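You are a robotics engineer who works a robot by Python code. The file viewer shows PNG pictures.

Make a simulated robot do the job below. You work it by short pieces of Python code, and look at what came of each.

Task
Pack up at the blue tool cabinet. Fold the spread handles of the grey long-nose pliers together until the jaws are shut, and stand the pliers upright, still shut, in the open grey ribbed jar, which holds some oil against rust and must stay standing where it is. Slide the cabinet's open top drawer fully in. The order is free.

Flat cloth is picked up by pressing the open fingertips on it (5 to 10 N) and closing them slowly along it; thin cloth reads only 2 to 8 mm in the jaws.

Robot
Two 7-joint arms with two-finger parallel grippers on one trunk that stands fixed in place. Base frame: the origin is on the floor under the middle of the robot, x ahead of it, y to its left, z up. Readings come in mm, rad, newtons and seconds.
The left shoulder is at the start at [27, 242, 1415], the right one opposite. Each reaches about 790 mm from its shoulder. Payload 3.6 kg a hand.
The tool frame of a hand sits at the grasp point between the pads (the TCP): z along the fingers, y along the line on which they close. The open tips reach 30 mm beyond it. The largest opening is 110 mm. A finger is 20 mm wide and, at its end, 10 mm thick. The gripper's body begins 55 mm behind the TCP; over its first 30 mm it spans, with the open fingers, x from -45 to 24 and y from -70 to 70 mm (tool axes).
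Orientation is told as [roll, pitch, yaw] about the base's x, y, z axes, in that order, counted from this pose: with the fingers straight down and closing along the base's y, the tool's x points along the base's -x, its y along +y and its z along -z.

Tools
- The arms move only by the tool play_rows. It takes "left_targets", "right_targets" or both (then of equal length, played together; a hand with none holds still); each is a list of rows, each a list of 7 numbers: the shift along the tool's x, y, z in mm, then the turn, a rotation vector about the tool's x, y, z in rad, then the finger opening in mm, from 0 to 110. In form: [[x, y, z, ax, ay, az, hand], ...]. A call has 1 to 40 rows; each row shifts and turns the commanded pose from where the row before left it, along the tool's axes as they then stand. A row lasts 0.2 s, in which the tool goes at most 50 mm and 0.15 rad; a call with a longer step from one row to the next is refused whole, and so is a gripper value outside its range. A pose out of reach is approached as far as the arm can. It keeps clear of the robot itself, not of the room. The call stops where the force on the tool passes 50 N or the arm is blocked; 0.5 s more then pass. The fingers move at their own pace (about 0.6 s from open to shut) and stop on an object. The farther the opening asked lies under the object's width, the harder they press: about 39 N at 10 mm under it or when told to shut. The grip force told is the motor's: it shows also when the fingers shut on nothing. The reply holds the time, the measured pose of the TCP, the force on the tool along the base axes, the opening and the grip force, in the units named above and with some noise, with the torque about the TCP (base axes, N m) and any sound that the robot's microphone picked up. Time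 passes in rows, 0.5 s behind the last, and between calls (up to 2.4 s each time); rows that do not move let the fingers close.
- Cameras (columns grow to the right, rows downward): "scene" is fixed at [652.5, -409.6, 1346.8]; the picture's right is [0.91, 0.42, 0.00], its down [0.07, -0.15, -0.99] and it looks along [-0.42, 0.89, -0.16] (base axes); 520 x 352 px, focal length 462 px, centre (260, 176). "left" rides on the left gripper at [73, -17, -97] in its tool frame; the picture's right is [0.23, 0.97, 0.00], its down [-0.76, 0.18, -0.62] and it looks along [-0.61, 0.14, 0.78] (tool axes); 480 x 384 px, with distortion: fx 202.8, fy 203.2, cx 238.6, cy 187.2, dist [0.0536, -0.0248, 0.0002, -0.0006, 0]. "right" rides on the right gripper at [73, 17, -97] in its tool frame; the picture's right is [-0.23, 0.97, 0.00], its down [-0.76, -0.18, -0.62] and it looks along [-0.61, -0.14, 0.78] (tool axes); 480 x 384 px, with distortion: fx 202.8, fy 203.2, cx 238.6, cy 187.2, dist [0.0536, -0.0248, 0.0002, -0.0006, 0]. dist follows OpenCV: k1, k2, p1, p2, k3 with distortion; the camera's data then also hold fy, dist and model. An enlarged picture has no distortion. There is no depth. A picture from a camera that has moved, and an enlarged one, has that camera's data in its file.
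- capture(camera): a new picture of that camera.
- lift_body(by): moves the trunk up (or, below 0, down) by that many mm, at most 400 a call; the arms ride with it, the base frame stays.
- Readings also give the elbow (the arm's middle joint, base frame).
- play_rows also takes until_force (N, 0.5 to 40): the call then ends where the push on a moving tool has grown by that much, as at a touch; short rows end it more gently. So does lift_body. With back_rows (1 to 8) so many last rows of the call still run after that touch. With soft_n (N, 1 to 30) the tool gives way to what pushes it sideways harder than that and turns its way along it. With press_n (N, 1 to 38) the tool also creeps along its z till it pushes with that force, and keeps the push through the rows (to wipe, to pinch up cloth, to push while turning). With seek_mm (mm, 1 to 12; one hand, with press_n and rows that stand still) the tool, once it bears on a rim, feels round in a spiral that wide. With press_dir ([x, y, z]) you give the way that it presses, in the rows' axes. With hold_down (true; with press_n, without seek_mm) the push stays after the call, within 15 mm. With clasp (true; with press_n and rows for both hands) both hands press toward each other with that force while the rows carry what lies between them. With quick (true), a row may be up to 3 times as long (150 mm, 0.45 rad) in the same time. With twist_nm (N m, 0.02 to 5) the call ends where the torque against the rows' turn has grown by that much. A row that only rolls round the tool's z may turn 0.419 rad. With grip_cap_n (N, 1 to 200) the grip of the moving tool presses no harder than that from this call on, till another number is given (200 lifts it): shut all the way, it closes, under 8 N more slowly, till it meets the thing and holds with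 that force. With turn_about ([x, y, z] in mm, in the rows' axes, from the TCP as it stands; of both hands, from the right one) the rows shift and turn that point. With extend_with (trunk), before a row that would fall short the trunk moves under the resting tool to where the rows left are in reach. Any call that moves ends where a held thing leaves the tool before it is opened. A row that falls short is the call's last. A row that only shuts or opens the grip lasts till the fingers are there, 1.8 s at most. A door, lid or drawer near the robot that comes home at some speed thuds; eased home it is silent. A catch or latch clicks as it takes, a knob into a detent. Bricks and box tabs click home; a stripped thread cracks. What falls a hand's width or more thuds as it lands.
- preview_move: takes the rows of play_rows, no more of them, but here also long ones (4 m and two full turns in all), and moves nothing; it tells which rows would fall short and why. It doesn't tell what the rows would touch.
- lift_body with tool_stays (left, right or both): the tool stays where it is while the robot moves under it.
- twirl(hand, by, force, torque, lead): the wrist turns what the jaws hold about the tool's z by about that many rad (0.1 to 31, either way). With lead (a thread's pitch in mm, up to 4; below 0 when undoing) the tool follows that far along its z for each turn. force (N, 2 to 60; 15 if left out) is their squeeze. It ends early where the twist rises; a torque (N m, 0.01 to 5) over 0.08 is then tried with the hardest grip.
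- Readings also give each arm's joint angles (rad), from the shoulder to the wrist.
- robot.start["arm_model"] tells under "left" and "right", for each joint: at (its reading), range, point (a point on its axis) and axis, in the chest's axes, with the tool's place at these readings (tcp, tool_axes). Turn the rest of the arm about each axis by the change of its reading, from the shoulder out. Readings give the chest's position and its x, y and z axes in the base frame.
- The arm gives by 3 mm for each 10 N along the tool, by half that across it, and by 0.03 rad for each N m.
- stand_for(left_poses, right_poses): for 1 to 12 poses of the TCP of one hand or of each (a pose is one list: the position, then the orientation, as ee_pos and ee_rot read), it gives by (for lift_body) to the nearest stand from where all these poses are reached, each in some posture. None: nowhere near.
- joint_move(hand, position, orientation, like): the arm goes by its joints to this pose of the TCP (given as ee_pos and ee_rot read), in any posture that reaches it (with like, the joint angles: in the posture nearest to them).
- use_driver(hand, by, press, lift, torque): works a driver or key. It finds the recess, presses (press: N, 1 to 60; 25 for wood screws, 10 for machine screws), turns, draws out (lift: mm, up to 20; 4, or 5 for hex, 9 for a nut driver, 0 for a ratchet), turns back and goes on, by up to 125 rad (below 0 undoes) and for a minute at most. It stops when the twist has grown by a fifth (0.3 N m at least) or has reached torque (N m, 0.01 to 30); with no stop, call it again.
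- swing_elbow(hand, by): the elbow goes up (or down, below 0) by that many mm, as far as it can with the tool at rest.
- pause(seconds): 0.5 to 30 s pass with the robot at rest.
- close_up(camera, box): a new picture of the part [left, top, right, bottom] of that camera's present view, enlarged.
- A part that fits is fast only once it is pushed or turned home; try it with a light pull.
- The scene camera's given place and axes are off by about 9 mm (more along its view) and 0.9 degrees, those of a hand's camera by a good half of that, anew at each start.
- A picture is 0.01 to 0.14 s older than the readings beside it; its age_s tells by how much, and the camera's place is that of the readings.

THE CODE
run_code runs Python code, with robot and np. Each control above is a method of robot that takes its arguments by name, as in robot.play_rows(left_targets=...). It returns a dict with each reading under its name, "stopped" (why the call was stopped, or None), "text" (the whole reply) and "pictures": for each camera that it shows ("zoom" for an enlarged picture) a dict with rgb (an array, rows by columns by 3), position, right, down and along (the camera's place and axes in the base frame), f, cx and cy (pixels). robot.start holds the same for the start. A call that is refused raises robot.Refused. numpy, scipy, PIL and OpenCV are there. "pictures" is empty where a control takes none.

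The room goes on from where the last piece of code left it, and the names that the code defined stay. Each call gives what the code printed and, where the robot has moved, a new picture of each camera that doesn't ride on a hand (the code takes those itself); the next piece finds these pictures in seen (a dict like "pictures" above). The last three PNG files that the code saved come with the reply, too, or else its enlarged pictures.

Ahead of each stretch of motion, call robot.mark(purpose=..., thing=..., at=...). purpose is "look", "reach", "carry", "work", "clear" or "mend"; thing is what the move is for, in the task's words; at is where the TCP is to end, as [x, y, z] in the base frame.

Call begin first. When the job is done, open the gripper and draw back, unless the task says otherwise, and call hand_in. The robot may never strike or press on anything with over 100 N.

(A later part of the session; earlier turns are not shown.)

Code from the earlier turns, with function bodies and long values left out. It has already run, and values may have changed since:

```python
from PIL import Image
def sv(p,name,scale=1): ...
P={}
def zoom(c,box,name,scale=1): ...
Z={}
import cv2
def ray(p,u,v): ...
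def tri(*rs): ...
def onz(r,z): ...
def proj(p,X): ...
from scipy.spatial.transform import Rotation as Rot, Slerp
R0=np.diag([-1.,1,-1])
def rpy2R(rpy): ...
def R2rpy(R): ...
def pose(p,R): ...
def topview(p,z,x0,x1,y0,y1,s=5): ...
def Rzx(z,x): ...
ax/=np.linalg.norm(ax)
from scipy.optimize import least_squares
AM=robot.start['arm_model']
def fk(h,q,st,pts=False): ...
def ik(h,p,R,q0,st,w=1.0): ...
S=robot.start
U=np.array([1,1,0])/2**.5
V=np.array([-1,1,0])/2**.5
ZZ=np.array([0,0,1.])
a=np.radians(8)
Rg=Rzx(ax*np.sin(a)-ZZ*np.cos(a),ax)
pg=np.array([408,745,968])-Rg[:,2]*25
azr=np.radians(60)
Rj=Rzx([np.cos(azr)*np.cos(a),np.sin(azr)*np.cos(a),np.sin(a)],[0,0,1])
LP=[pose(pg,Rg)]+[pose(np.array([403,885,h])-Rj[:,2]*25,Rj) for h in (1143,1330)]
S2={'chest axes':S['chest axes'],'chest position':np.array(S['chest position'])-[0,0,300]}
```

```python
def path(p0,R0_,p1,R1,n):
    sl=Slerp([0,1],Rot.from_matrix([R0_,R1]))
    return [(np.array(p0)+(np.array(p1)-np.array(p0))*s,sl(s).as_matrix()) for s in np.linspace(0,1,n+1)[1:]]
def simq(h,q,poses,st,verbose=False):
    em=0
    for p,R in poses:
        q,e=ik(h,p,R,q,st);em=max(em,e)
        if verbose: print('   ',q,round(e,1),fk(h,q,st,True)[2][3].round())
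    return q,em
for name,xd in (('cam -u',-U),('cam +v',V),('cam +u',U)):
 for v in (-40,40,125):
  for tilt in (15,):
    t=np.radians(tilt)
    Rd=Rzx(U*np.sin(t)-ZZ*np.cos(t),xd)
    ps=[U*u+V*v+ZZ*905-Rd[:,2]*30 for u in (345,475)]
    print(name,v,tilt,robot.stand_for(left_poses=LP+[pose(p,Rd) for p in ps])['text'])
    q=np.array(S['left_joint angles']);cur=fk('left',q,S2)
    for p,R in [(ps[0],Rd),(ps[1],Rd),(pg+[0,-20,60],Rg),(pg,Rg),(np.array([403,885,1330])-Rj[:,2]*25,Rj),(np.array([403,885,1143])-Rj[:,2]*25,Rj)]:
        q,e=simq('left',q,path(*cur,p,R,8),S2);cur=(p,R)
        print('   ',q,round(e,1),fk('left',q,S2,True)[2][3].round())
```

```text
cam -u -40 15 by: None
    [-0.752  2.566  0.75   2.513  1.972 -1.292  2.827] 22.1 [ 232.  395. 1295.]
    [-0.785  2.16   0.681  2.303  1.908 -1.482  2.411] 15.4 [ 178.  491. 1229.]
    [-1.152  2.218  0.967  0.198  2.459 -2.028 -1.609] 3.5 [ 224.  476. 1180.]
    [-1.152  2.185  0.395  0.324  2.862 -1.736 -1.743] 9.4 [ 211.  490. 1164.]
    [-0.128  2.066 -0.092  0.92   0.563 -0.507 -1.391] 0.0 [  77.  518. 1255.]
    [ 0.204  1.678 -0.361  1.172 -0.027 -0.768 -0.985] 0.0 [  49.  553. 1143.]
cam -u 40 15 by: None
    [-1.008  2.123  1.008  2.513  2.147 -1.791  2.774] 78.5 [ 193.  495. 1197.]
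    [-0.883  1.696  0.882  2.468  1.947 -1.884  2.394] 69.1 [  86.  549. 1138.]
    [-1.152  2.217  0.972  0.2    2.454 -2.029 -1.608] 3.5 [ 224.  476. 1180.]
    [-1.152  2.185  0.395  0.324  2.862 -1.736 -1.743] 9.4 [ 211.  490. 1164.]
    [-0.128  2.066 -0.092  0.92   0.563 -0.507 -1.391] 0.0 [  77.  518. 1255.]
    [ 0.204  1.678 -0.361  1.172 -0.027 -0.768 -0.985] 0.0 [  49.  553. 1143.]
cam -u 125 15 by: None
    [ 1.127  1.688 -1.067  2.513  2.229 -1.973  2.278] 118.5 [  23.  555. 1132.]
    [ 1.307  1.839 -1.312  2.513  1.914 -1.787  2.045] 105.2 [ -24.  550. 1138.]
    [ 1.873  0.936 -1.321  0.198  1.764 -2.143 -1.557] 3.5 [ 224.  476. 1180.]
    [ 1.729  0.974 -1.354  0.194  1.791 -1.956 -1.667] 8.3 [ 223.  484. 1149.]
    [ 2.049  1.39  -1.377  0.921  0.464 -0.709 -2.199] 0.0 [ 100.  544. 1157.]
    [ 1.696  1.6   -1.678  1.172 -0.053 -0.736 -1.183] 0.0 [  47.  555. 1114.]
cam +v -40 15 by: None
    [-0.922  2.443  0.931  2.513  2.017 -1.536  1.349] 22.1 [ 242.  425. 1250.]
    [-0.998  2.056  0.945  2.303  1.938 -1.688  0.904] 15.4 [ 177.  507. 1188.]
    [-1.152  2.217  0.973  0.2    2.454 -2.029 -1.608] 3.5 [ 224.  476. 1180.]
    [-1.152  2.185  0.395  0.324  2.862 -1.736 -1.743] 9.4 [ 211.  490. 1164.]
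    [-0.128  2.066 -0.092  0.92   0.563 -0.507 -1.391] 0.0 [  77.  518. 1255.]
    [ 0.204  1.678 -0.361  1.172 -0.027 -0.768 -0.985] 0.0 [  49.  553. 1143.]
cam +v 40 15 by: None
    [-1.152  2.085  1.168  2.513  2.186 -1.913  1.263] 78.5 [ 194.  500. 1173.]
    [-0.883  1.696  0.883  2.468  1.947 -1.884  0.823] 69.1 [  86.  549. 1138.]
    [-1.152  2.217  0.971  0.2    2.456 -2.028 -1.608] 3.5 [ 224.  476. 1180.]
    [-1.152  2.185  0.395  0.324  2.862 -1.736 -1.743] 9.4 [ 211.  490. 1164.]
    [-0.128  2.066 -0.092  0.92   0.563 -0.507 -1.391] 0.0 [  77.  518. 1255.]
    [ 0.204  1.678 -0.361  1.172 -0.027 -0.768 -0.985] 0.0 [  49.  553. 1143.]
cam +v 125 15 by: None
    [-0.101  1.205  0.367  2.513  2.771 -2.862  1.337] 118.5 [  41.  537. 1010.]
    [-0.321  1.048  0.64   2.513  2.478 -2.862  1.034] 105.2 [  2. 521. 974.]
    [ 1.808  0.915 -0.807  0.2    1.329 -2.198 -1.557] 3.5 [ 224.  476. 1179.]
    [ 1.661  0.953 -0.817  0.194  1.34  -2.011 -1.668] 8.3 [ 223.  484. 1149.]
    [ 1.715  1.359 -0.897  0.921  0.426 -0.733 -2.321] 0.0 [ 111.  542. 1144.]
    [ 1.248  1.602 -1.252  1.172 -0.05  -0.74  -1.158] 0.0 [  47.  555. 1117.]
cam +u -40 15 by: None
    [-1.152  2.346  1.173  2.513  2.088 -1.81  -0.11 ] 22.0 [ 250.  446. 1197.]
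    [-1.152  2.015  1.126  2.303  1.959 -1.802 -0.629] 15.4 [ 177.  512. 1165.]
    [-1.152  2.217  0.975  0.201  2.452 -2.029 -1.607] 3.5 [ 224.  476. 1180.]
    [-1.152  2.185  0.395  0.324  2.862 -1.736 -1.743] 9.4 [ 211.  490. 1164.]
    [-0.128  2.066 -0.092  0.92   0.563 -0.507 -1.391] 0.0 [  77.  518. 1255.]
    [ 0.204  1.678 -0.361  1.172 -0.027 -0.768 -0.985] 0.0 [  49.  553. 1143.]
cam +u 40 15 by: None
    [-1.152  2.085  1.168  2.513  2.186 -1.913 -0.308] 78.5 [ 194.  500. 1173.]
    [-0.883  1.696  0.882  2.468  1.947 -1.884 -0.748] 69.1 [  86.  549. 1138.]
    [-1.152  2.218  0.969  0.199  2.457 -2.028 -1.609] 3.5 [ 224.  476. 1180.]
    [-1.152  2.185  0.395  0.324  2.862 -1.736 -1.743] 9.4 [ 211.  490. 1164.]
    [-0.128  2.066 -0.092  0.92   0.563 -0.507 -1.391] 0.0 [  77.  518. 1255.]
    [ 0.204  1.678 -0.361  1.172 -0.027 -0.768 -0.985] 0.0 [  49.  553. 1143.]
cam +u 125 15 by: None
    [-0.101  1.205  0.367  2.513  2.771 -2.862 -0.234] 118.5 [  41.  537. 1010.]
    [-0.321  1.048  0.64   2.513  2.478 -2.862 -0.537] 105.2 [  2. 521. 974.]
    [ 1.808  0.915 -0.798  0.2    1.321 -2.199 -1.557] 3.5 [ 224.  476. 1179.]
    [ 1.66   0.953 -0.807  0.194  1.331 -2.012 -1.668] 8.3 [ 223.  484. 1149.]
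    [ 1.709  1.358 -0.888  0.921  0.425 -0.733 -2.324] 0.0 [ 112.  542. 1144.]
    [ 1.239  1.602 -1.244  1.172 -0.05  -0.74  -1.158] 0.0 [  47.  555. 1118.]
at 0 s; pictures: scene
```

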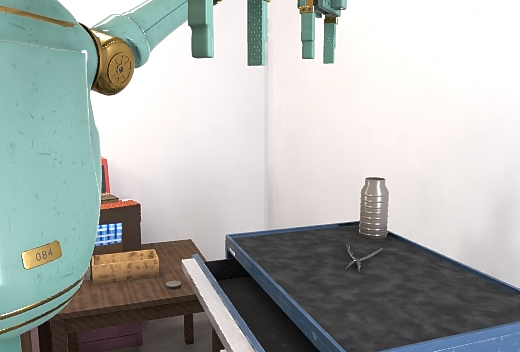

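```python
for name,xd in (('cam +v',V),('cam +u',U)):
 for v in (-40,20,80):
  for tilt in (0,15,30):
    t=np.radians(tilt)
    Rd=Rzx(U*np.sin(t)-ZZ*np.cos(t),xd)
    ps=[U*u+V*v+ZZ*905-Rd[:,2]*30 for u in (345,475)]
    print(name,v,tilt,robot.stand_for(left_poses=[pose(p,Rd) for p in ps])['text'])
    q=np.array(S['left_joint angles']);cur=fk('left',q,S)
    for p,R in [(ps[0],Rd),(ps[1],Rd)]:
        q,e=simq('left',q,path(*cur,p,R,8),S);cur=(p,R)
        print('   ',q,round(e,1),fk('left',q,S,True)[2][3].round())
for v in (-140,-100):
  for tilt,az in ((35,45),(45,75),(65,75),(80,75)):
    t=np.radians(tilt);d=np.array([np.cos(np.radians(az)),np.sin(np.radians(az)),0])
    Rd=Rzx(d*np.sin(t)-ZZ*np.cos(t),-d)
    ps=[U*u+V*v+ZZ*910-Rd[:,2]*30 for u in (345,475)]
    print('right',v,tilt,az,[robot.stand_for(right_poses=[pose(p,Rd)])['text'] for p in ps],robot.stand_for(left_poses=LP[:2],right_poses=[pose(p,Rd) for p in ps])['text'])
```

```text
cam +v -40 0 by: 0.0
    [-1.152  2.566  0.191  2.248  1.007 -0.479  1.181] 120.2 [ 282.  407. 1491.]
    [-1.152  2.566  0.108  1.963  1.456 -0.309  0.559] 115.4 [ 281.  409. 1491.]
cam +v -40 15 by: 0.0
    [-1.152  2.566  0.22   2.338  0.875 -0.768  1.468] 142.2 [ 282.  406. 1492.]
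    [-1.152  2.566  0.134  2.074  0.92  -0.564  1.217] 136.2 [ 281.  409. 1491.]
cam +v -40 30 by: 0.0
    [-1.152  2.566  0.237  2.409  0.862 -1.041  1.63 ] 175.3 [ 282.  406. 1492.]
    [-1.152  2.566  0.148  2.168  0.802 -0.859  1.483] 168.5 [ 281.  408. 1491.]
cam +v 20 0 by: 0.0
    [-1.152  2.566  0.053  2.298  0.712 -0.455  1.402] 106.7 [ 280.  410. 1490.]
    [-1.152  2.512 -0.     1.999  1.172 -0.255  0.731] 101.6 [ 270.  426. 1486.]
cam +v 20 15 by: 0.0
    [-1.152  2.566  0.082  2.391  0.681 -0.773  1.615] 129.9 [ 280.  410. 1490.]
    [-1.152  2.566  0.001  2.117  0.668 -0.54   1.424] 123.7 [ 279.  412. 1490.]
cam +v 20 30 by: 0.0
    [-1.152  2.566  0.101  2.462  0.722 -1.059  1.745] 164.4 [ 280.  409. 1491.]
    [-1.152  2.566  0.018  2.213  0.639 -0.863  1.628] 157.4 [ 279.  411. 1490.]
cam +v 80 0 by: 0.0
    [-1.152  1.979 -0.     2.325  0.762 -0.685  0.923] 92.5 [ 152.  528. 1436.]
    [-1.152  2.208 -0.     2.008  1.111 -0.383  0.574] 87.5 [ 209.  493. 1460.]
cam +v 80 15 by: 0.0
    [-0.274  0.937 -0.757  2.214  0.617 -1.647  0.758] 55.2 [ -11.  481. 1216.]
    [-0.085  1.07  -0.657  1.966  0.857 -1.387  0.439] 0.0 [  32.  507. 1248.]
cam +v 80 30 by: 0.0
    [-0.3    0.835 -0.884  2.178  0.272 -1.801  0.93 ] 88.1 [ -27.  458. 1194.]
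    [-0.106  1.023 -0.787  2.011  0.47  -1.489  0.714] 0.0 [  25.  497. 1234.]
cam +u -40 0 by: 0.0
    [-1.152  2.566  0.191  2.248  1.007 -0.479 -0.39 ] 120.2 [ 282.  407. 1491.]
    [-1.152  2.566  0.108  1.963  1.456 -0.309 -1.012] 115.4 [ 281.  409. 1491.]
cam +u -40 15 by: 0.0
    [-1.152  2.566  0.22   2.338  0.875 -0.768 -0.103] 142.2 [ 282.  406. 1492.]
    [-1.152  2.566  0.134  2.074  0.92  -0.564 -0.354] 136.2 [ 281.  409. 1491.]
cam +u -40 30 by: 0.0
    [-1.152  2.566  0.237  2.409  0.862 -1.041  0.059] 175.3 [ 282.  406. 1492.]
    [-1.152  2.566  0.148  2.168  0.802 -0.859 -0.088] 168.5 [ 281.  408. 1491.]
cam +u 20 0 by: 0.0
    [-1.152  2.566  0.053  2.298  0.712 -0.455 -0.168] 106.7 [ 280.  410. 1490.]
    [-1.152  2.512 -0.     1.999  1.172 -0.255 -0.84 ] 101.6 [ 270.  426. 1486.]
cam +u 20 15 by: 0.0
    [-1.152  2.566  0.082  2.391  0.681 -0.773  0.044] 129.9 [ 280.  410. 1490.]
    [-1.152  2.566  0.001  2.117  0.668 -0.54  -0.147] 123.7 [ 279.  412. 1490.]
cam +u 20 30 by: 0.0
    [-1.152  2.566  0.101  2.462  0.722 -1.059  0.175] 164.4 [ 280.  409. 1491.]
    [-1.152  2.566  0.018  2.213  0.64  -0.863  0.057] 157.3 [ 279.  411. 1490.]
cam +u 80 0 by: 0.0
    [-1.152  1.979 -0.     2.325  0.762 -0.685 -0.647] 92.5 [ 152.  528. 1436.]
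    [-1.152  2.208 -0.     2.008  1.11  -0.383 -0.996] 87.5 [ 209.  493. 1460.]
cam +u 80 15 by: 0.0
    [-0.245  0.954 -0.795  2.214  0.621 -1.643 -0.788] 57.0 [  -5.  484. 1219.]
    [-0.058  1.086 -0.697  1.966  0.857 -1.375 -1.115] 0.0 [  36.  509. 1252.]
cam +u 80 30 by: 0.0
    [-0.277  0.847 -0.912  2.178  0.283 -1.809 -0.617] 91.5 [ -22.  460. 1196.]
    [-0.082  1.034 -0.818  2.011  0.474 -1.488 -0.838] 0.0 [  28.  499. 1236.]
right -140 35 45 ['by: -100.0', 'by: -300.0'] by: None
right -140 45 75 ['by: -100.0', 'by: -300.0'] by: -300.0
right -140 65 75 ['by: -100.0', 'by: -200.0'] by: -300.0
right -140 80 75 ['by: -100.0', 'by: -300.0'] by: -300.0
right -100 35 45 ['by: -100.0', 'by: -300.0'] by: None
right -100 45 75 ['by: -100.0', 'by: -300.0'] by: -300.0
right -100 65 75 ['by: -100.0', 'by: -200.0'] by: None
right -100 80 75 ['by: -100.0', 'by: -300.0'] by: -300.0
at 0 s; pictures: scene
```

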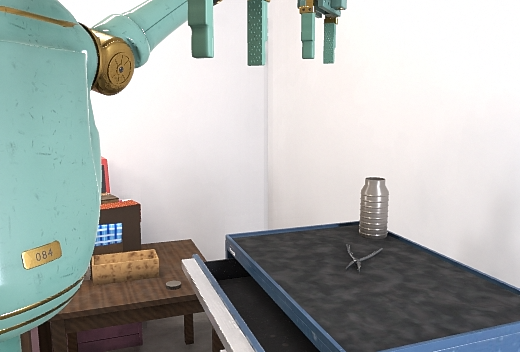

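```python
robot.mark(purpose="reach",thing="the cabinet's open top drawer",at=[409,43,1119])
st=robot.lift_body(by=-300)
print(st['text'])
P2={}
for c in ['left','right']:
    r=robot.capture(camera=c);P2[c]=r['pictures'][c];sv(P2[c],c+'.png',2)
```

```text
time: 4.2
left_ee_pos: [445.5, 421.8, 1084.7]
left_ee_rot: [0.001, 0.169, 0.001]
left_wrist_force: [0.4, 0.7, -0.4]
left_wrist_torque: [-0.01, 0.02, -0.01]
left_opening: 110.0
left_grip_force: 0.0
left_joint angles: [-0.215, 2.14, 0.529, 1.658, 2.864, -2.11, 1.077]
left_elbow: [198.7, 496.8, 1265.5]
right_ee_pos: [409.3, 44.6, 1119.7]
right_ee_rot: [0.003, -0.002, 0.001]
right_wrist_force: [0.1, -0.5, -0.1]
right_wrist_torque: [0.01, -0.01, 0.02]
right_opening: 109.8
right_grip_force: 0.2
right_joint angles: [2.407, 0.089, -1.623, 1.571, -1.58, 1.918, -2.293]
right_elbow: [352.4, -238.4, 1288.9]
trunk travel left (down, up): [-229.0, 534.0]
chest position: [79.4, -0.5, 1115.3]
chest axes: [[0.9757, 0.0, -0.2192], [0.0, 1.0, -0.0002], [0.2192, 0.0002, 0.9757]]
the left hand was carried 61.0 mm aside
at 4 s; pictures: scene, left.png, right.png
```

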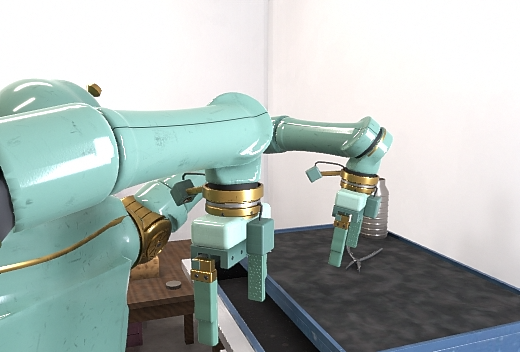

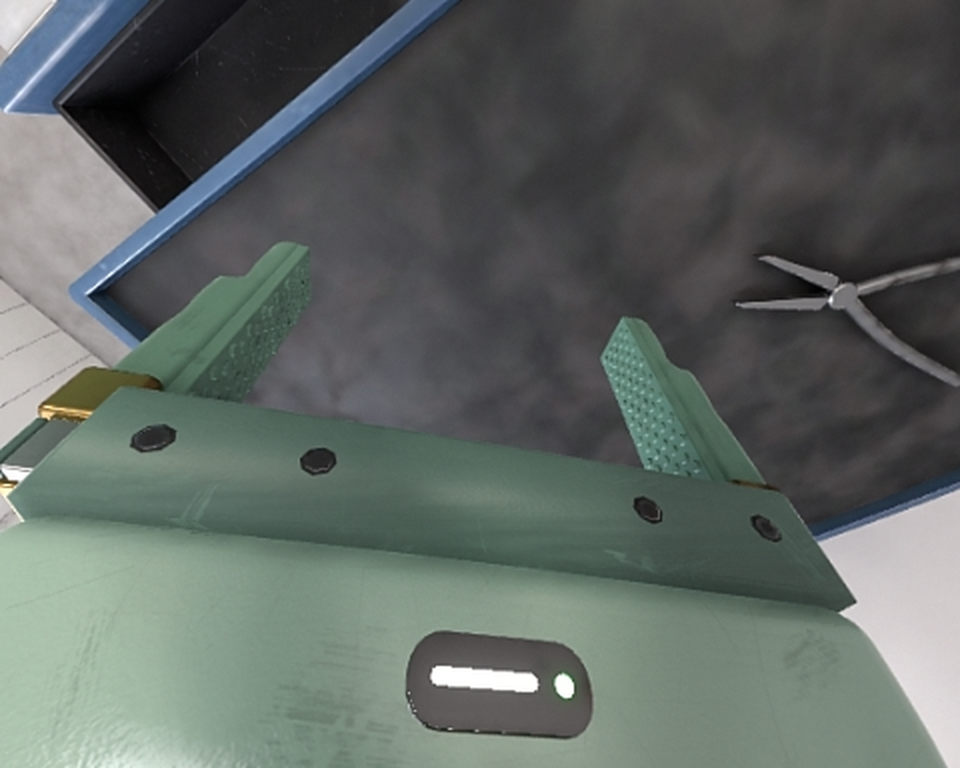

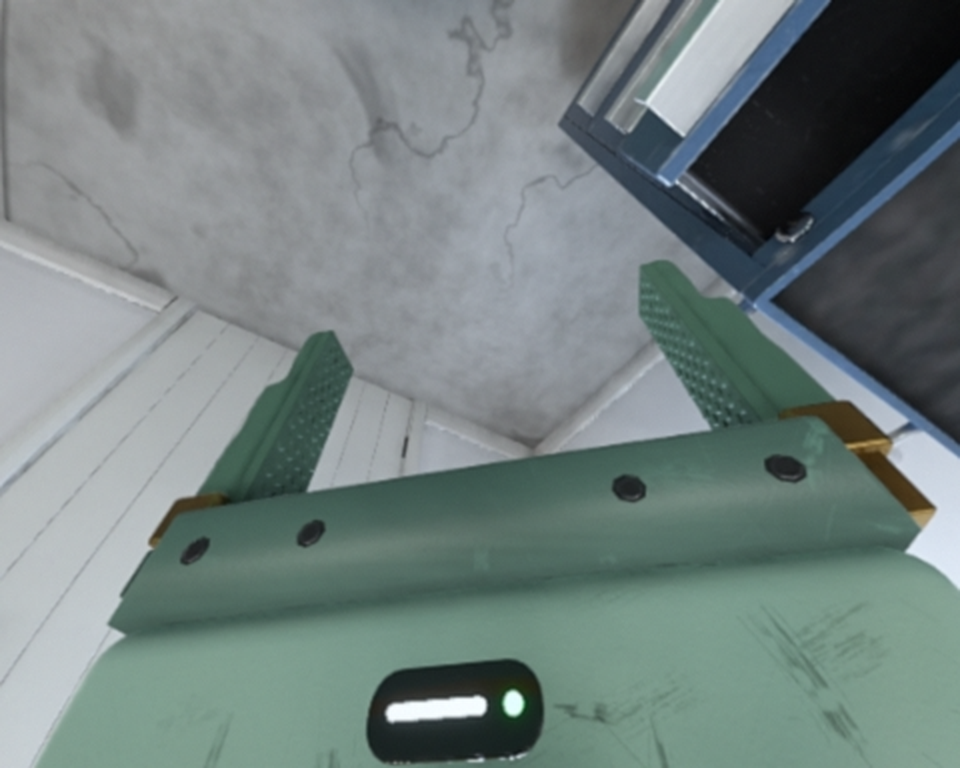

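```python
Z['r_dr2']=zoom('right',[290,20,460,160],'r_dr2',2)
Z['l_dr2']=zoom('left',[0,0,200,170],'l_dr2',2)
Z['l_pl2']=zoom('left',[355,105,480,205],'l_pl2',2)
```

```text
r_dr2 (384, 480, 3) {'position': array([ 336.2,   61.6, 1217.8]), 'right': array([0.227, 0.974, 0.002]), 'down': array([ 0.761, -0.178,  0.624]), 'along': array([ 0.608, -0.14 , -0.782]), 'f': 563.5, 'cx': -133.5, 'cy': 457.3, 'age_s': 0.019}
l_dr2 (384, 480, 3) {'position': array([ 389.2,  404.3, 1193.9]), 'right': array([-0.223,  0.974,  0.037]), 'down': array([0.856, 0.178, 0.486]), 'along': array([ 0.467,  0.141, -0.873]), 'f': 455.8, 'cx': 550.9, 'cy': 421.6, 'age_s': 0.044}
l_pl2 (384, 480, 3) {'position': array([ 389.2,  404.3, 1193.9]), 'right': array([-0.223,  0.974,  0.037]), 'down': array([0.856, 0.178, 0.486]), 'along': array([ 0.467,  0.141, -0.873]), 'f': 794.5, 'cx': -446.6, 'cy': 315.3, 'age_s': 0.044}
at 4 s; pictures: r_dr2.png, l_dr2.png, l_pl2.png
```

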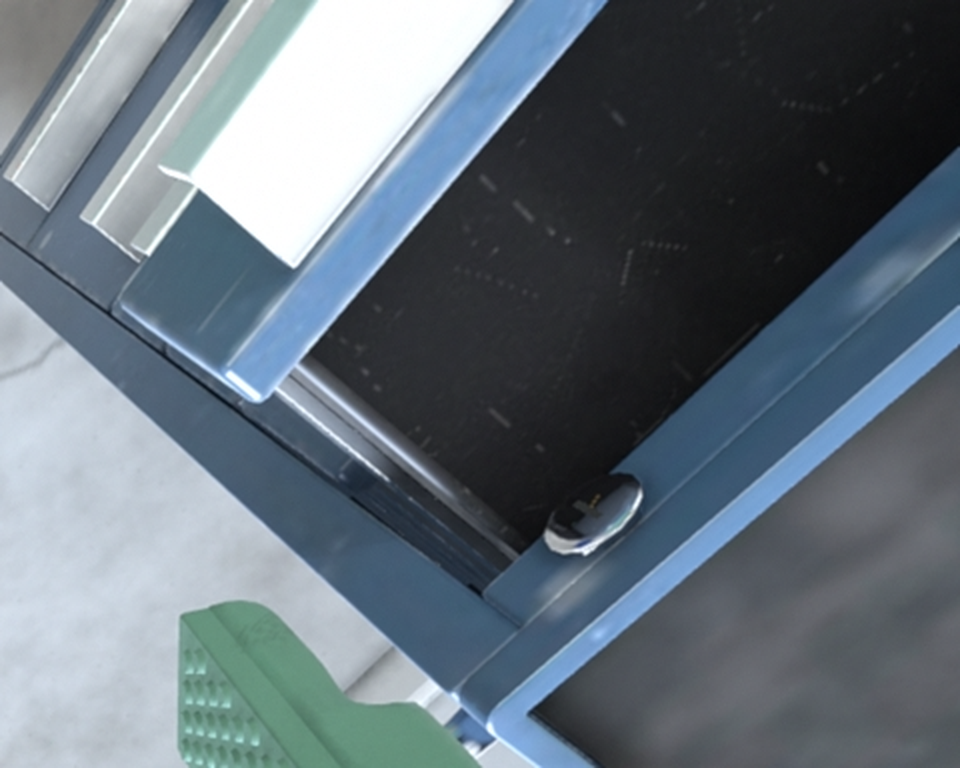

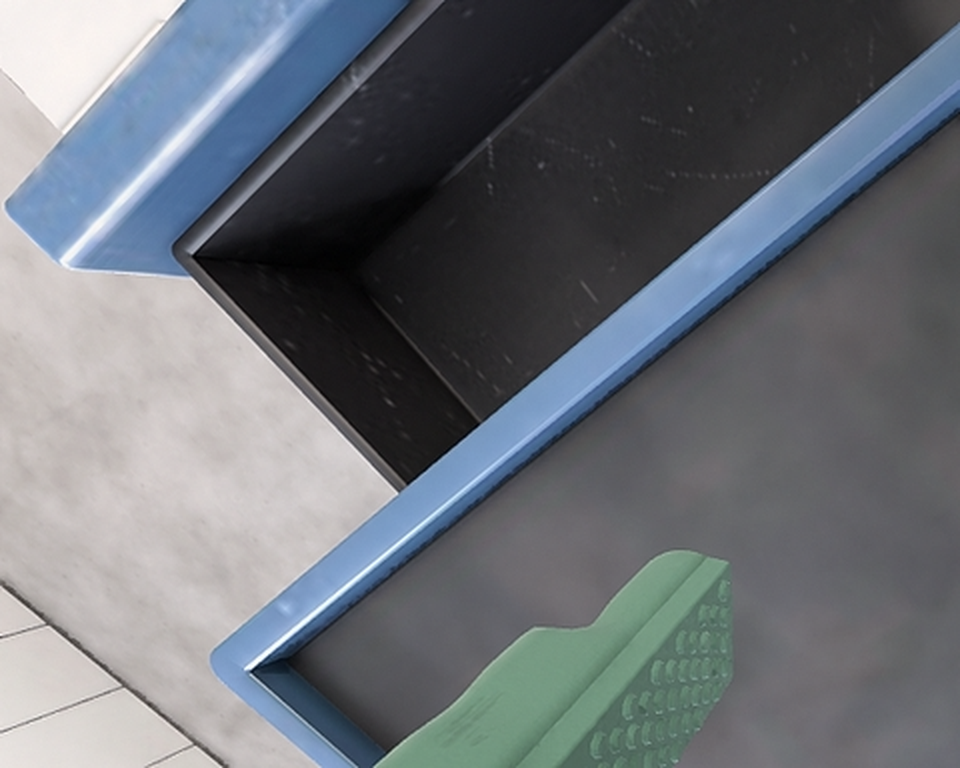

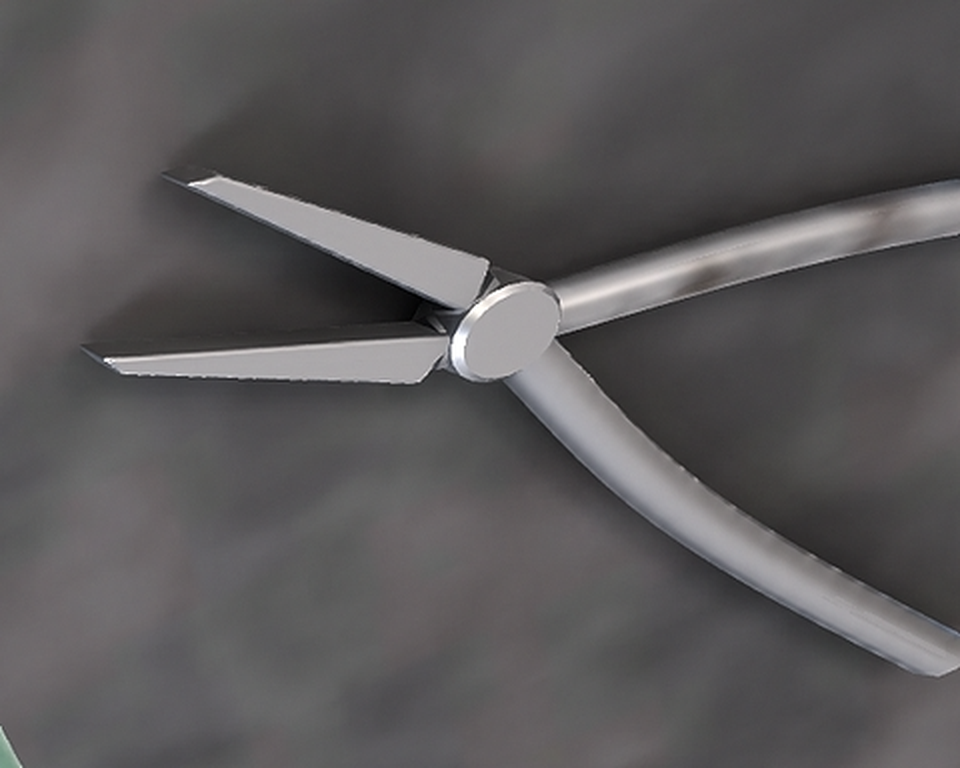

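```python
def R2(n,u,v): return ray(Z[n],u/2,v/2)
def uvz(t): X=t[0] if isinstance(t,tuple) else t; return (np.array([X@U,X@V,X[2]]).round(1),t[1] if isinstance(t,tuple) else '')
print('handle corner',uvz(tri(R2('l_dr',117,167),R2('r_dr',147,262),R2('r_dr2',187,178))))
print('drawer outer',uvz(tri(R2('l_dr',143,302),R2('r_dr',183,402),R2('r_dr2',226,373),R2('l_dr2',5,208))))
print('drawer inner',uvz(tri(R2('l_dr',170,338),R2('r_dr',209,418),R2('r_dr2',260,404),R2('l_dr2',64,268))))
print('RF inner',uvz(tri(R2('l_dr',284,600),R2('r_dr',399,636),R2('r_dr2',527,713),R2('l_dr2',247,670))))
print('pivot',tri(ray(Z['l_pl'],173,168),R2('l_pl2',511,333)),tri(ray(Z['l_pl'],173,168),R2('l_pl2',511,333),R2('s_pl2',382,414)))
def onplane(r,n,c):
    o,d=r;return o+d*(c-o@n)/(d@n)
for uu in (378,382):
  print('lip',uvz(onplane(R2('r_dr2',187,178),U,uu)),uvz(onplane(R2('r_dr2',160,168),U,uu)),uvz(onplane(R2('r_dr2',315,0),U,uu)))
print('front',uvz(onplane(R2('r_dr2',226,373),U,414)),uvz(onplane(R2('r_dr2',118,305),U,414)))
print('lock',uvz(onplane(R2('r_dr2',592,512),U,508)),uvz(onplane(R2('r_dr2',484,594),U,511)))
def cur(h,s=None):
    s=s or st
    return np.array(s[h+'_ee_pos'],float),rpy2R(s[h+'_ee_rot'])
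def torows(p0,R0_,poses,hands):
    rows=[];p,R=np.array(p0,float),R0_
    if np.isscalar(hands): hands=[hands]*len(poses)
    for (pn,Rn),g in zip(poses,hands):
        rows.append([float(x) for x in np.r_[R.T@(pn-p),Rot.from_matrix(R.T@Rn).as_rotvec(),g]]);p,R=np.array(pn,float),Rn
    return rows
for tilt,az in ((25,75),(35,90),(45,75),(45,95)):
    t=np.radians(tilt);d=np.array([np.cos(np.radians(az)),np.sin(np.radians(az)),0])
    Rd=Rzx(d*np.sin(t)-ZZ*np.cos(t),-U)
    ps=[U*u+V*-120+ZZ*z-Rd[:,2]*30 for u,z in ((345,905),(475,905))]
    poses=path(*cur('right'),ps[0],Rd,8)+path(ps[0],Rd,ps[1],Rd,4)
    print(tilt,az,robot.preview_move(right_targets=torows(*cur('right'),poses,0))['text'])
    simq('right',np.array(st['right_joint angles']),poses[7::2],st,True)
```

```text
handle corner (array([ 379.9, -164.7,  924.3]), [5.1, 4.3, 0.9])
drawer outer (array([ 413.4, -187. ,  929.8]), [4.0, 7.5, 2.5, 5.9])
drawer inner (array([ 426. , -187.3,  928.7]), [3.1, 5.6, 2.6, 5.0])
RF inner (array([ 518. , -203.6,  968.6]), [3.3, 5.9, 1.9, 4.8])
pivot (array([416.5, 641.6, 965.8]), [0.5, 0.5]) (array([415.4, 638.1, 971.5]), [1.2, 1.7, 0.9])
lip (array([ 378. , -165.8,  932.8]), '') (array([ 378. , -165.8,  913.4]), '') (array([ 378. , -131.2,  931.5]), '')
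lip (array([ 382. , -164.7,  921. ]), '') (array([ 382. , -164.6,  900.8]), '') (array([ 382. , -128.6,  919.6]), '')
front (array([ 414. , -188.5,  933.3]), '') (array([ 414. , -190.5,  844.7]), '')
lock (array([ 508. , -163.8,  944. ]), '') (array([ 511. , -190.5,  935.4]), '')
25 75 every row is in reach
    [ 1.93  -0.05  -1.687  2.    -2.175  1.282 -2.1  ] 0.0 [ 406. -198. 1151.]
    [ 1.901 -0.15  -1.679  1.712 -2.078  1.254 -2.301] 0.0 [ 401. -167. 1141.]
    [ 1.866 -0.285 -1.666  1.369 -1.984  1.25  -2.535] 0.0 [ 389. -127. 1130.]
35 90 every row is in reach
    [ 1.752  0.099 -1.628  2.058 -2.213  1.146 -2.092] 0.0 [ 412. -244. 1097.]
    [ 1.737 -0.016 -1.606  1.774 -2.089  1.119 -2.289] 0.0 [ 409. -208. 1093.]
    [ 1.717 -0.16  -1.578  1.443 -1.97   1.12  -2.521] 0.0 [ 401. -164. 1089.]
45 75 right hand would fall short: row 8 (row 8: the arm would meet the robot's body; short by 28.0 mm and 0.122 rad; another posture of the arm reaches the last pose; with extend_with the robot looks for a place from which the rows are in reach)
    [ 1.637  0.133 -1.646  2.222 -2.706  1.248 -1.859] 0.0 [ 407. -255. 1061.]
    [ 1.631  0.039 -1.611  1.961 -2.563  1.138 -1.993] 0.0 [ 407. -225. 1060.]
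    [ 1.623 -0.082 -1.58   1.666 -2.413  1.047 -2.163] 0.0 [ 403. -188. 1059.]
45 95 every row is in reach
    [ 1.585  0.209 -1.57   2.097 -2.245  1.021 -2.086] 0.0 [ 403. -279. 1048.]
    [ 1.587  0.081 -1.542  1.819 -2.096  0.991 -2.276] 0.0 [ 405. -239. 1049.]
    [ 1.581 -0.071 -1.506  1.497 -1.955  0.997 -2.509] 0.0 [ 401. -191. 1049.]
at 4 s; pictures: scene
```

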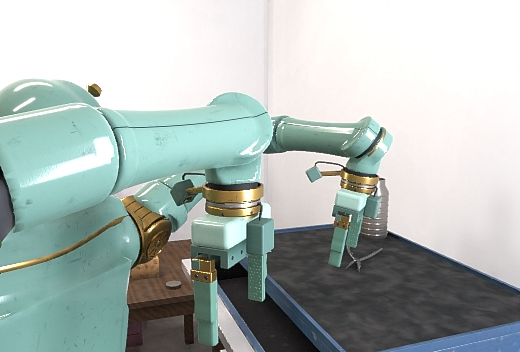

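```python
def ease(n):
    s=np.linspace(0,1,n+1)[1:];return 0.5*s+0.5*(0.5-0.5*np.cos(np.pi*s))
def epath(p0,Ra,p1,Rb,n):
    sl=Slerp([0,1],Rot.from_matrix([Ra,Rb]))
    return [(np.array(p0)+(np.array(p1)-np.array(p0))*s,sl(min(s,1)).as_matrix()) for s in ease(n)]
t=np.radians(22);az=np.radians(70);d=np.array([np.cos(az),np.sin(az),0])
zd=d*np.sin(t)-ZZ*np.cos(t)
Rd=Rzx(zd,-U)
pd0=U*355+V*-120+ZZ*907-zd*30
poses=epath(*cur('right'),pd0,Rd,8)
rows=torows(*cur('right'),poses,[95,75,55,35,15,0,0,0])
pv=robot.preview_move(right_targets=rows+torows(pd0,Rd,path(pd0,Rd,pd0+U*125,Rd,5),0))['text'];print(pv)
print(np.array(rows))
if pv.startswith('every'):
    robot.mark(purpose="reach",thing="the cabinet's open top drawer",at=pd0.tolist())
    st=robot.play_rows(right_targets=rows);print(st['text'])
    p=robot.capture(camera='right')['pictures']['right'];sv(p,'right.png',2);P['r3']=p
```

```text
every row is in reach
[[ 6.321  9.012 15.088 -0.024 -0.021 -0.061 95.   ]
 [ 8.718 12.923 21.715 -0.034 -0.03  -0.087 75.   ]
 [10.155 15.899 26.95  -0.042 -0.037 -0.107 55.   ]
 [10.422 17.418 30.014 -0.046 -0.041 -0.118 35.   ]
 [ 9.615 17.206 30.403 -0.046 -0.041 -0.118 15.   ]
 [ 8.04  15.328 27.975 -0.042 -0.037 -0.107  0.   ]
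 [ 6.064 12.172 23.014 -0.034 -0.03  -0.087  0.   ]
 [ 3.992  8.312 16.242 -0.024 -0.021 -0.061  0.   ]]
time: 6.4
left_ee_pos: [446.5, 420.9, 1084.3]
left_ee_rot: [0.001, 0.17, 0.001]
left_wrist_force: [0.2, -0.2, 0.5]
left_wrist_torque: [-0.02, 0.0, -0.02]
left_opening: 110.0
left_grip_force: 0.0
left_joint angles: [-0.216, 2.14, 0.529, 1.658, 2.862, -2.108, 1.077]
left_elbow: [199.5, 496.0, 1265.3]
right_ee_pos: [333.3, 156.6, 934.6]
right_ee_rot: [0.179, -0.34, 0.72]
right_wrist_force: [0.7, 0.5, -0.1]
right_wrist_torque: [0.01, -0.02, 0.03]
right_opening: 0.1
right_grip_force: 28.8
right_joint angles: [2.04, -0.119, -1.738, 1.922, -2.047, 1.232, -2.119]
right_elbow: [397.4, -174.5, 1182.6]
right joints allow a turn about the tool's z of: [5.76, -0.873]
trunk travel left (down, up): [-229.0, 534.0]
chest position: [79.6, -0.6, 1115.2]
chest axes: [[0.9756, 0.0, -0.2194], [0.0, 1.0, -0.0001], [0.2194, 0.0001, 0.9756]]
at 6 s; pictures: scene, right.png
```

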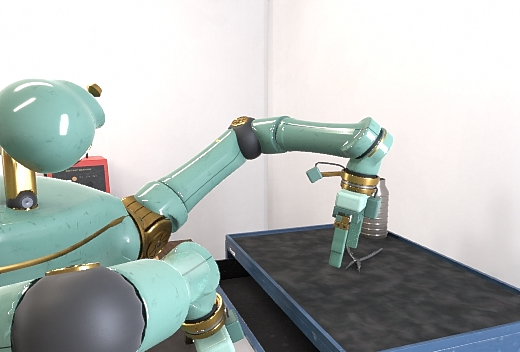

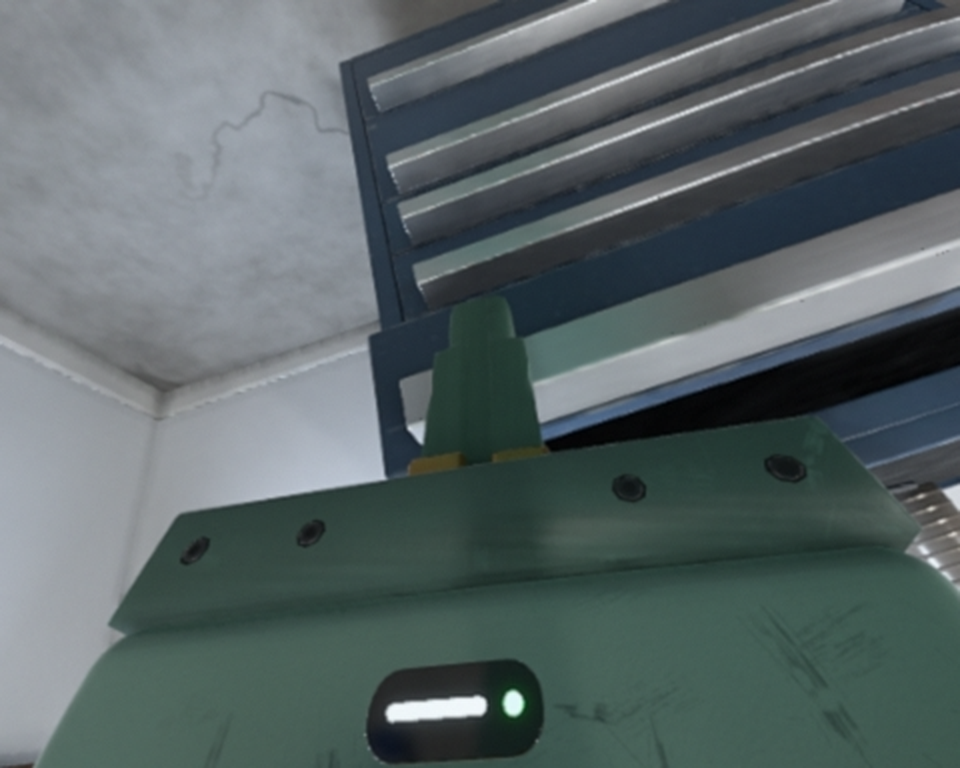

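```python
top=tri(R2('r_dr2',187,178),ray(P['r3'],405/2,425/2));bot=tri(R2('r_dr2',160,168),ray(P['r3'],399/2,381/2))
print(uvz(top),uvz(bot))
if top[0][2]>916:
    p0,Ra=cur('right')
    poses=path(p0,Ra,pd0+U*122,Rd,25)
    robot.mark(purpose="work",thing="the cabinet's open top drawer",at=(pd0+U*113).tolist())
    st=robot.play_rows(right_targets=torows(p0,Ra,poses,0),until_force=22);print(st['text'])
    p0,Ra=cur('right');print('tip',uvz(p0+Ra[:,2]*30))
    p=robot.capture(camera='right')['pictures']['right'];sv(p,'right.png',2);P['r4']=p
    p=robot.capture(camera='left')['pictures']['left'];sv(p,'left.png',2);P['l4']=p
```

```text
(array([ 382.1, -162.5,  924.6]), [2.7, 2.7]) (array([ 382.6, -162.3,  903. ]), [2.8, 2.8])
time: 11.7
left_ee_pos: [444.3, 419.5, 1084.6]
left_ee_rot: [0.003, 0.169, 0.001]
left_wrist_force: [0.2, 0.1, -0.1]
left_wrist_torque: [0.0, -0.02, -0.01]
left_opening: 110.0
left_grip_force: 0.0
left_joint angles: [-0.218, 2.142, 0.529, 1.658, 2.862, -2.107, 1.075]
left_elbow: [196.9, 498.1, 1266.1]
right_ee_pos: [412.5, 234.0, 933.0]
right_ee_rot: [0.176, -0.324, 0.726]
right_wrist_force: [-7.5, -11.5, -0.2]
right_wrist_torque: [-0.3, 0.25, 0.01]
right_opening: 0.1
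right_grip_force: 28.4
right_joint angles: [1.974, -0.326, -1.747, 1.349, -1.85, 1.234, -2.541]
right_elbow: [380.2, -115.3, 1156.1]
right joints allow a turn about the tool's z of: [5.934, -0.349]
trunk travel left (down, up): [-229.0, 534.0]
chest position: [78.5, -0.9, 1114.8]
chest axes: [[0.9759, -0.0002, -0.2183], [0.0005, 1.0, 0.0011], [0.2183, -0.0011, 0.9759]]
heard: click
tip (array([ 466.8, -121.5,  905. ]), '')
at 12 s; pictures: scene, right.png, left.png
```

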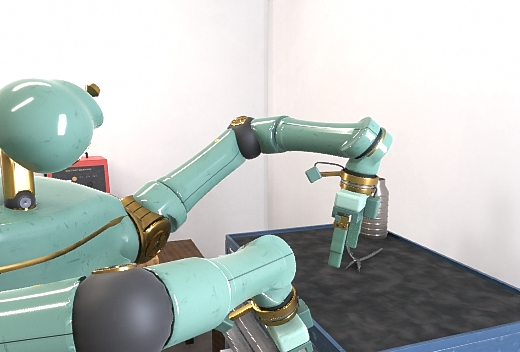

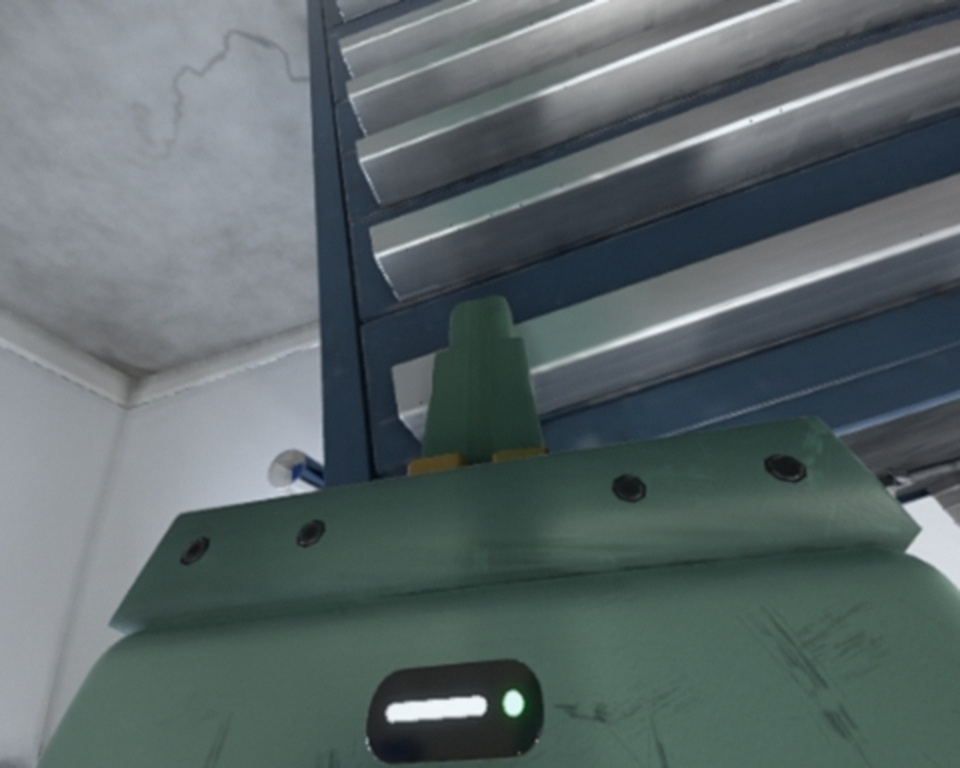

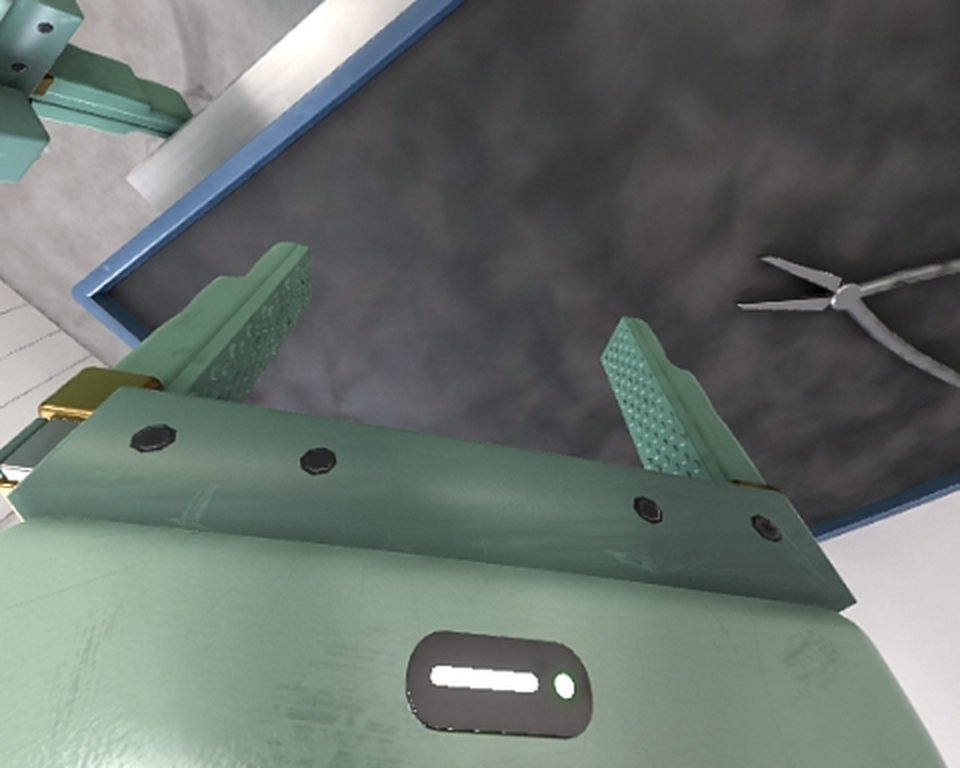

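```python
print(st['stopped'])
Z['r_dr4']=zoom('right',[150,90,270,245],'r_dr4',2)
Z['s_hand']=zoom('scene',[280,140,420,275],'s_hand',2)
rg=np.array(AM['left']['range'])
def allsol(h,p,R,s,n=40):
    rng=np.random.default_rng(0);out=[]
    for i in range(n):
        q,e=ik(h,p,R,rng.uniform(rg[:,0],rg[:,1]),s,w=0.02)
        if e<0.5: out.append((q,fk(h,q,s,True)[2][3]))
    out.sort(key=lambda t:(round(t[0][0]),t[1][2]));return out
for a_ in (6,8,10):
    a=np.radians(a_)
    Rg=Rzx(ax*np.sin(a)-ZZ*np.cos(a),ax);pg=np.array([408,748,964])-Rg[:,2]*30
    w=pg-Rg[:,2]*190;sh=fk('left',st['left_joint angles'],st,True)[2][1]
    print(a_,'wrist dist',np.linalg.norm(w-sh),sh)
    pa=pg+np.array([0,-40,60])
    poses=path(*cur('left'),pa,Rg,14)+path(pa,Rg,pg,Rg,3)
    print(robot.preview_move(left_targets=torows(*cur('left'),poses,110))['text'])
    simq('left',np.array(st['left_joint angles']),poses[::2],st,True)
for q,e in allsol('left',pg,Rg,st): print(q,e.round())
```

```text
None
r_dr4 (384, 480, 3) {'position': array([ 336.6,  168.3, 1004.6]), 'right': array([-0.515,  0.824,  0.234]), 'down': array([0.59 , 0.143, 0.795]), 'along': array([ 0.622,  0.548, -0.559]), 'f': 508.1, 'cx': 310.5, 'cy': 240.2, 'age_s': 0.021}
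s_hand (352, 520, 3) {'position': array([ 652.5, -409.6, 1346.8]), 'right': array([0.905, 0.424, 0.   ]), 'down': array([ 0.069, -0.147, -0.987]), 'along': array([-0.419,  0.893, -0.163]), 'f': 1205.8, 'cx': 25.3, 'cy': 93.9, 'age_s': 0.037}
6 wrist dist 580.6732322898015 [  97.717  240.496 1111.101]
every row is in reach
    [-0.215  2.093  0.539  1.641  2.835 -2.166  0.975] 0.0 [ 192.  503. 1254.]
    [-0.219  1.999  0.574  1.595  2.78  -2.275  0.754] 0.0 [ 181.  518. 1231.]
    [-0.235  1.913  0.626  1.536  2.719 -2.37   0.509] 0.0 [ 172.  528. 1210.]
    [-0.269  1.842  0.696  1.46   2.644 -2.432  0.225] 0.0 [ 165.  536. 1191.]
    [-0.319  1.791  0.775  1.362  2.548 -2.444 -0.111] 0.0 [ 161.  540. 1176.]
    [-0.38   1.766  0.848  1.236  2.438 -2.397 -0.501] 0.0 [ 160.  542. 1168.]
    [-0.453  1.772  0.908  1.07   2.337 -2.304 -0.933] 0.0 [ 165.  542. 1167.]
    [-0.563  1.793  0.928  0.906  2.261 -2.144 -1.269] 0.0 [ 175.  540. 1164.]
    [-0.736  1.831  0.923  0.739  2.252 -1.944 -1.491] 0.0 [ 192.  536. 1156.]
8 wrist dist 574.5066313752291 [  97.717  240.496 1111.101]
every row is in reach
    [-0.216  2.095  0.538  1.641  2.836 -2.167  0.975] 0.0 [ 192.  503. 1254.]
    [-0.221  2.005  0.572  1.596  2.781 -2.278  0.757] 0.0 [ 182.  517. 1233.]
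    [-0.238  1.92   0.623  1.539  2.718 -2.373  0.515] 0.0 [ 173.  528. 1211.]
    [-0.271  1.847  0.693  1.467  2.639 -2.437  0.236] 0.0 [ 166.  535. 1192.]
    [-0.32   1.793  0.773  1.377  2.536 -2.449 -0.095] 0.0 [ 161.  540. 1177.]
    [-0.377  1.763  0.846  1.262  2.416 -2.401 -0.482] 0.0 [ 159.  543. 1168.]
    [-0.442  1.761  0.905  1.111  2.303 -2.303 -0.91 ] 0.0 [ 162.  542. 1165.]
    [-0.541  1.774  0.922  0.962  2.216 -2.139 -1.24 ] 0.0 [ 170.  541. 1161.]
    [-0.699  1.805  0.91   0.811  2.193 -1.932 -1.452] 0.0 [ 184.  539. 1155.]
10 wrist dist 568.3736781264806 [  97.717  240.496 1111.101]
every row is in reach
    [-0.217  2.097  0.537  1.64   2.837 -2.167  0.976] 0.0 [ 192.  503. 1255.]
    [-0.223  2.01   0.57   1.596  2.782 -2.28   0.76 ] 0.0 [ 183.  516. 1234.]
    [-0.24   1.927  0.62   1.541  2.717 -2.377  0.522] 0.0 [ 175.  527. 1213.]
    [-0.273  1.854  0.69   1.475  2.634 -2.442  0.247] 0.0 [ 167.  535. 1193.]
    [-0.321  1.796  0.77   1.392  2.524 -2.455 -0.08 ] 0.0 [ 162.  540. 1177.]
    [-0.375  1.76   0.845  1.286  2.395 -2.405 -0.464] 0.0 [ 159.  543. 1167.]
    [-0.432  1.75   0.902  1.149  2.27  -2.304 -0.889] 0.0 [ 160.  543. 1163.]
    [-0.521  1.756  0.916  1.013  2.173 -2.135 -1.212] 0.0 [ 165.  543. 1159.]
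    [-0.667  1.782  0.898  0.875  2.139 -1.923 -1.416] 0.0 [ 177.  541. 1153.]
[-1.148  1.75   1.59   0.875  2.003 -2.075 -1.351] [ 180.  542. 1129.]
[-0.537  2.357 -0.679  0.874 -2.862 -1.297 -2.093] [ 257.  474. 1247.]
[-0.537  2.357 -0.679  0.874 -2.862 -1.297 -2.093] [ 257.  474. 1247.]
[-0.48   1.83   0.571  0.875  2.234 -1.825 -1.464] [ 178.  538. 1169.]
[-0.436  1.852  0.473  0.873 -1.983  1.789  0.542] [ 179.  536. 1174.]
[-0.424  1.859  0.445  0.873 -1.962  1.778  0.546] [ 179.  536. 1176.]
[-0.411  1.867  0.41   0.873 -1.934  1.764  0.55 ] [ 180.  535. 1178.]
[-0.384  1.888  0.335  0.873 -1.871  1.733  0.559] [ 181.  534. 1183.]
[-0.35   1.928  0.21   0.873 -1.752  1.676  0.572] [ 184.  531. 1193.]
[-0.36   2.134 -0.251  0.873 -1.161  1.434  0.542] [ 209.  508. 1230.]
[-0.485  2.307 -0.58   0.873 -0.617  1.312  0.391] [ 245.  482. 1246.]
[ 1.375  0.818  0.612  0.874  1.648  2.597 -0.597] [ 292.  480. 1052.]
[ 1.211  1.06   0.148  0.875  1.385 -2.651 -1.264] [ 238.  515. 1054.]
[ 1.225  1.216 -0.216  0.874  2.862  2.473 -0.033] [ 210.  531. 1074.]
[ 1.225  1.217 -0.219  0.875  1.652 -2.472 -1.245] [ 209.  531. 1074.]
[ 1.432  1.336 -0.717  0.874  1.835 -2.273 -1.286] [ 191.  540. 1100.]
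[ 1.52   1.355 -0.864  0.873 -2.862  2.231  0.251] [ 188.  541. 1106.]
[ 1.795  0.58   1.274  0.874  1.066  1.993 -0.457] [ 343.  435. 1121.]
[ 1.902  0.56   1.423  0.874  0.934  1.852 -0.392] [ 345.  431. 1143.]
[ 1.977  0.554  1.527  0.875 -1.219 -1.758 -2.395] [ 343.  429. 1159.]
[ 2.126  0.561  1.735  0.875 -1.582 -1.587 -2.422] [ 334.  431. 1189.]
[ 2.132  0.563  1.743  0.874  0.609  1.581 -0.215] [ 334.  431. 1190.]
[ 2.658  1.312 -2.566  0.873 -2.057  1.826  0.528] [ 178.  538. 1168.]
[ 2.531  0.726  2.335  0.875 -2.643 -1.3   -2.188] [ 273.  463. 1245.]
at 12 s; pictures: scene, r_dr4.png, s_hand.png
```

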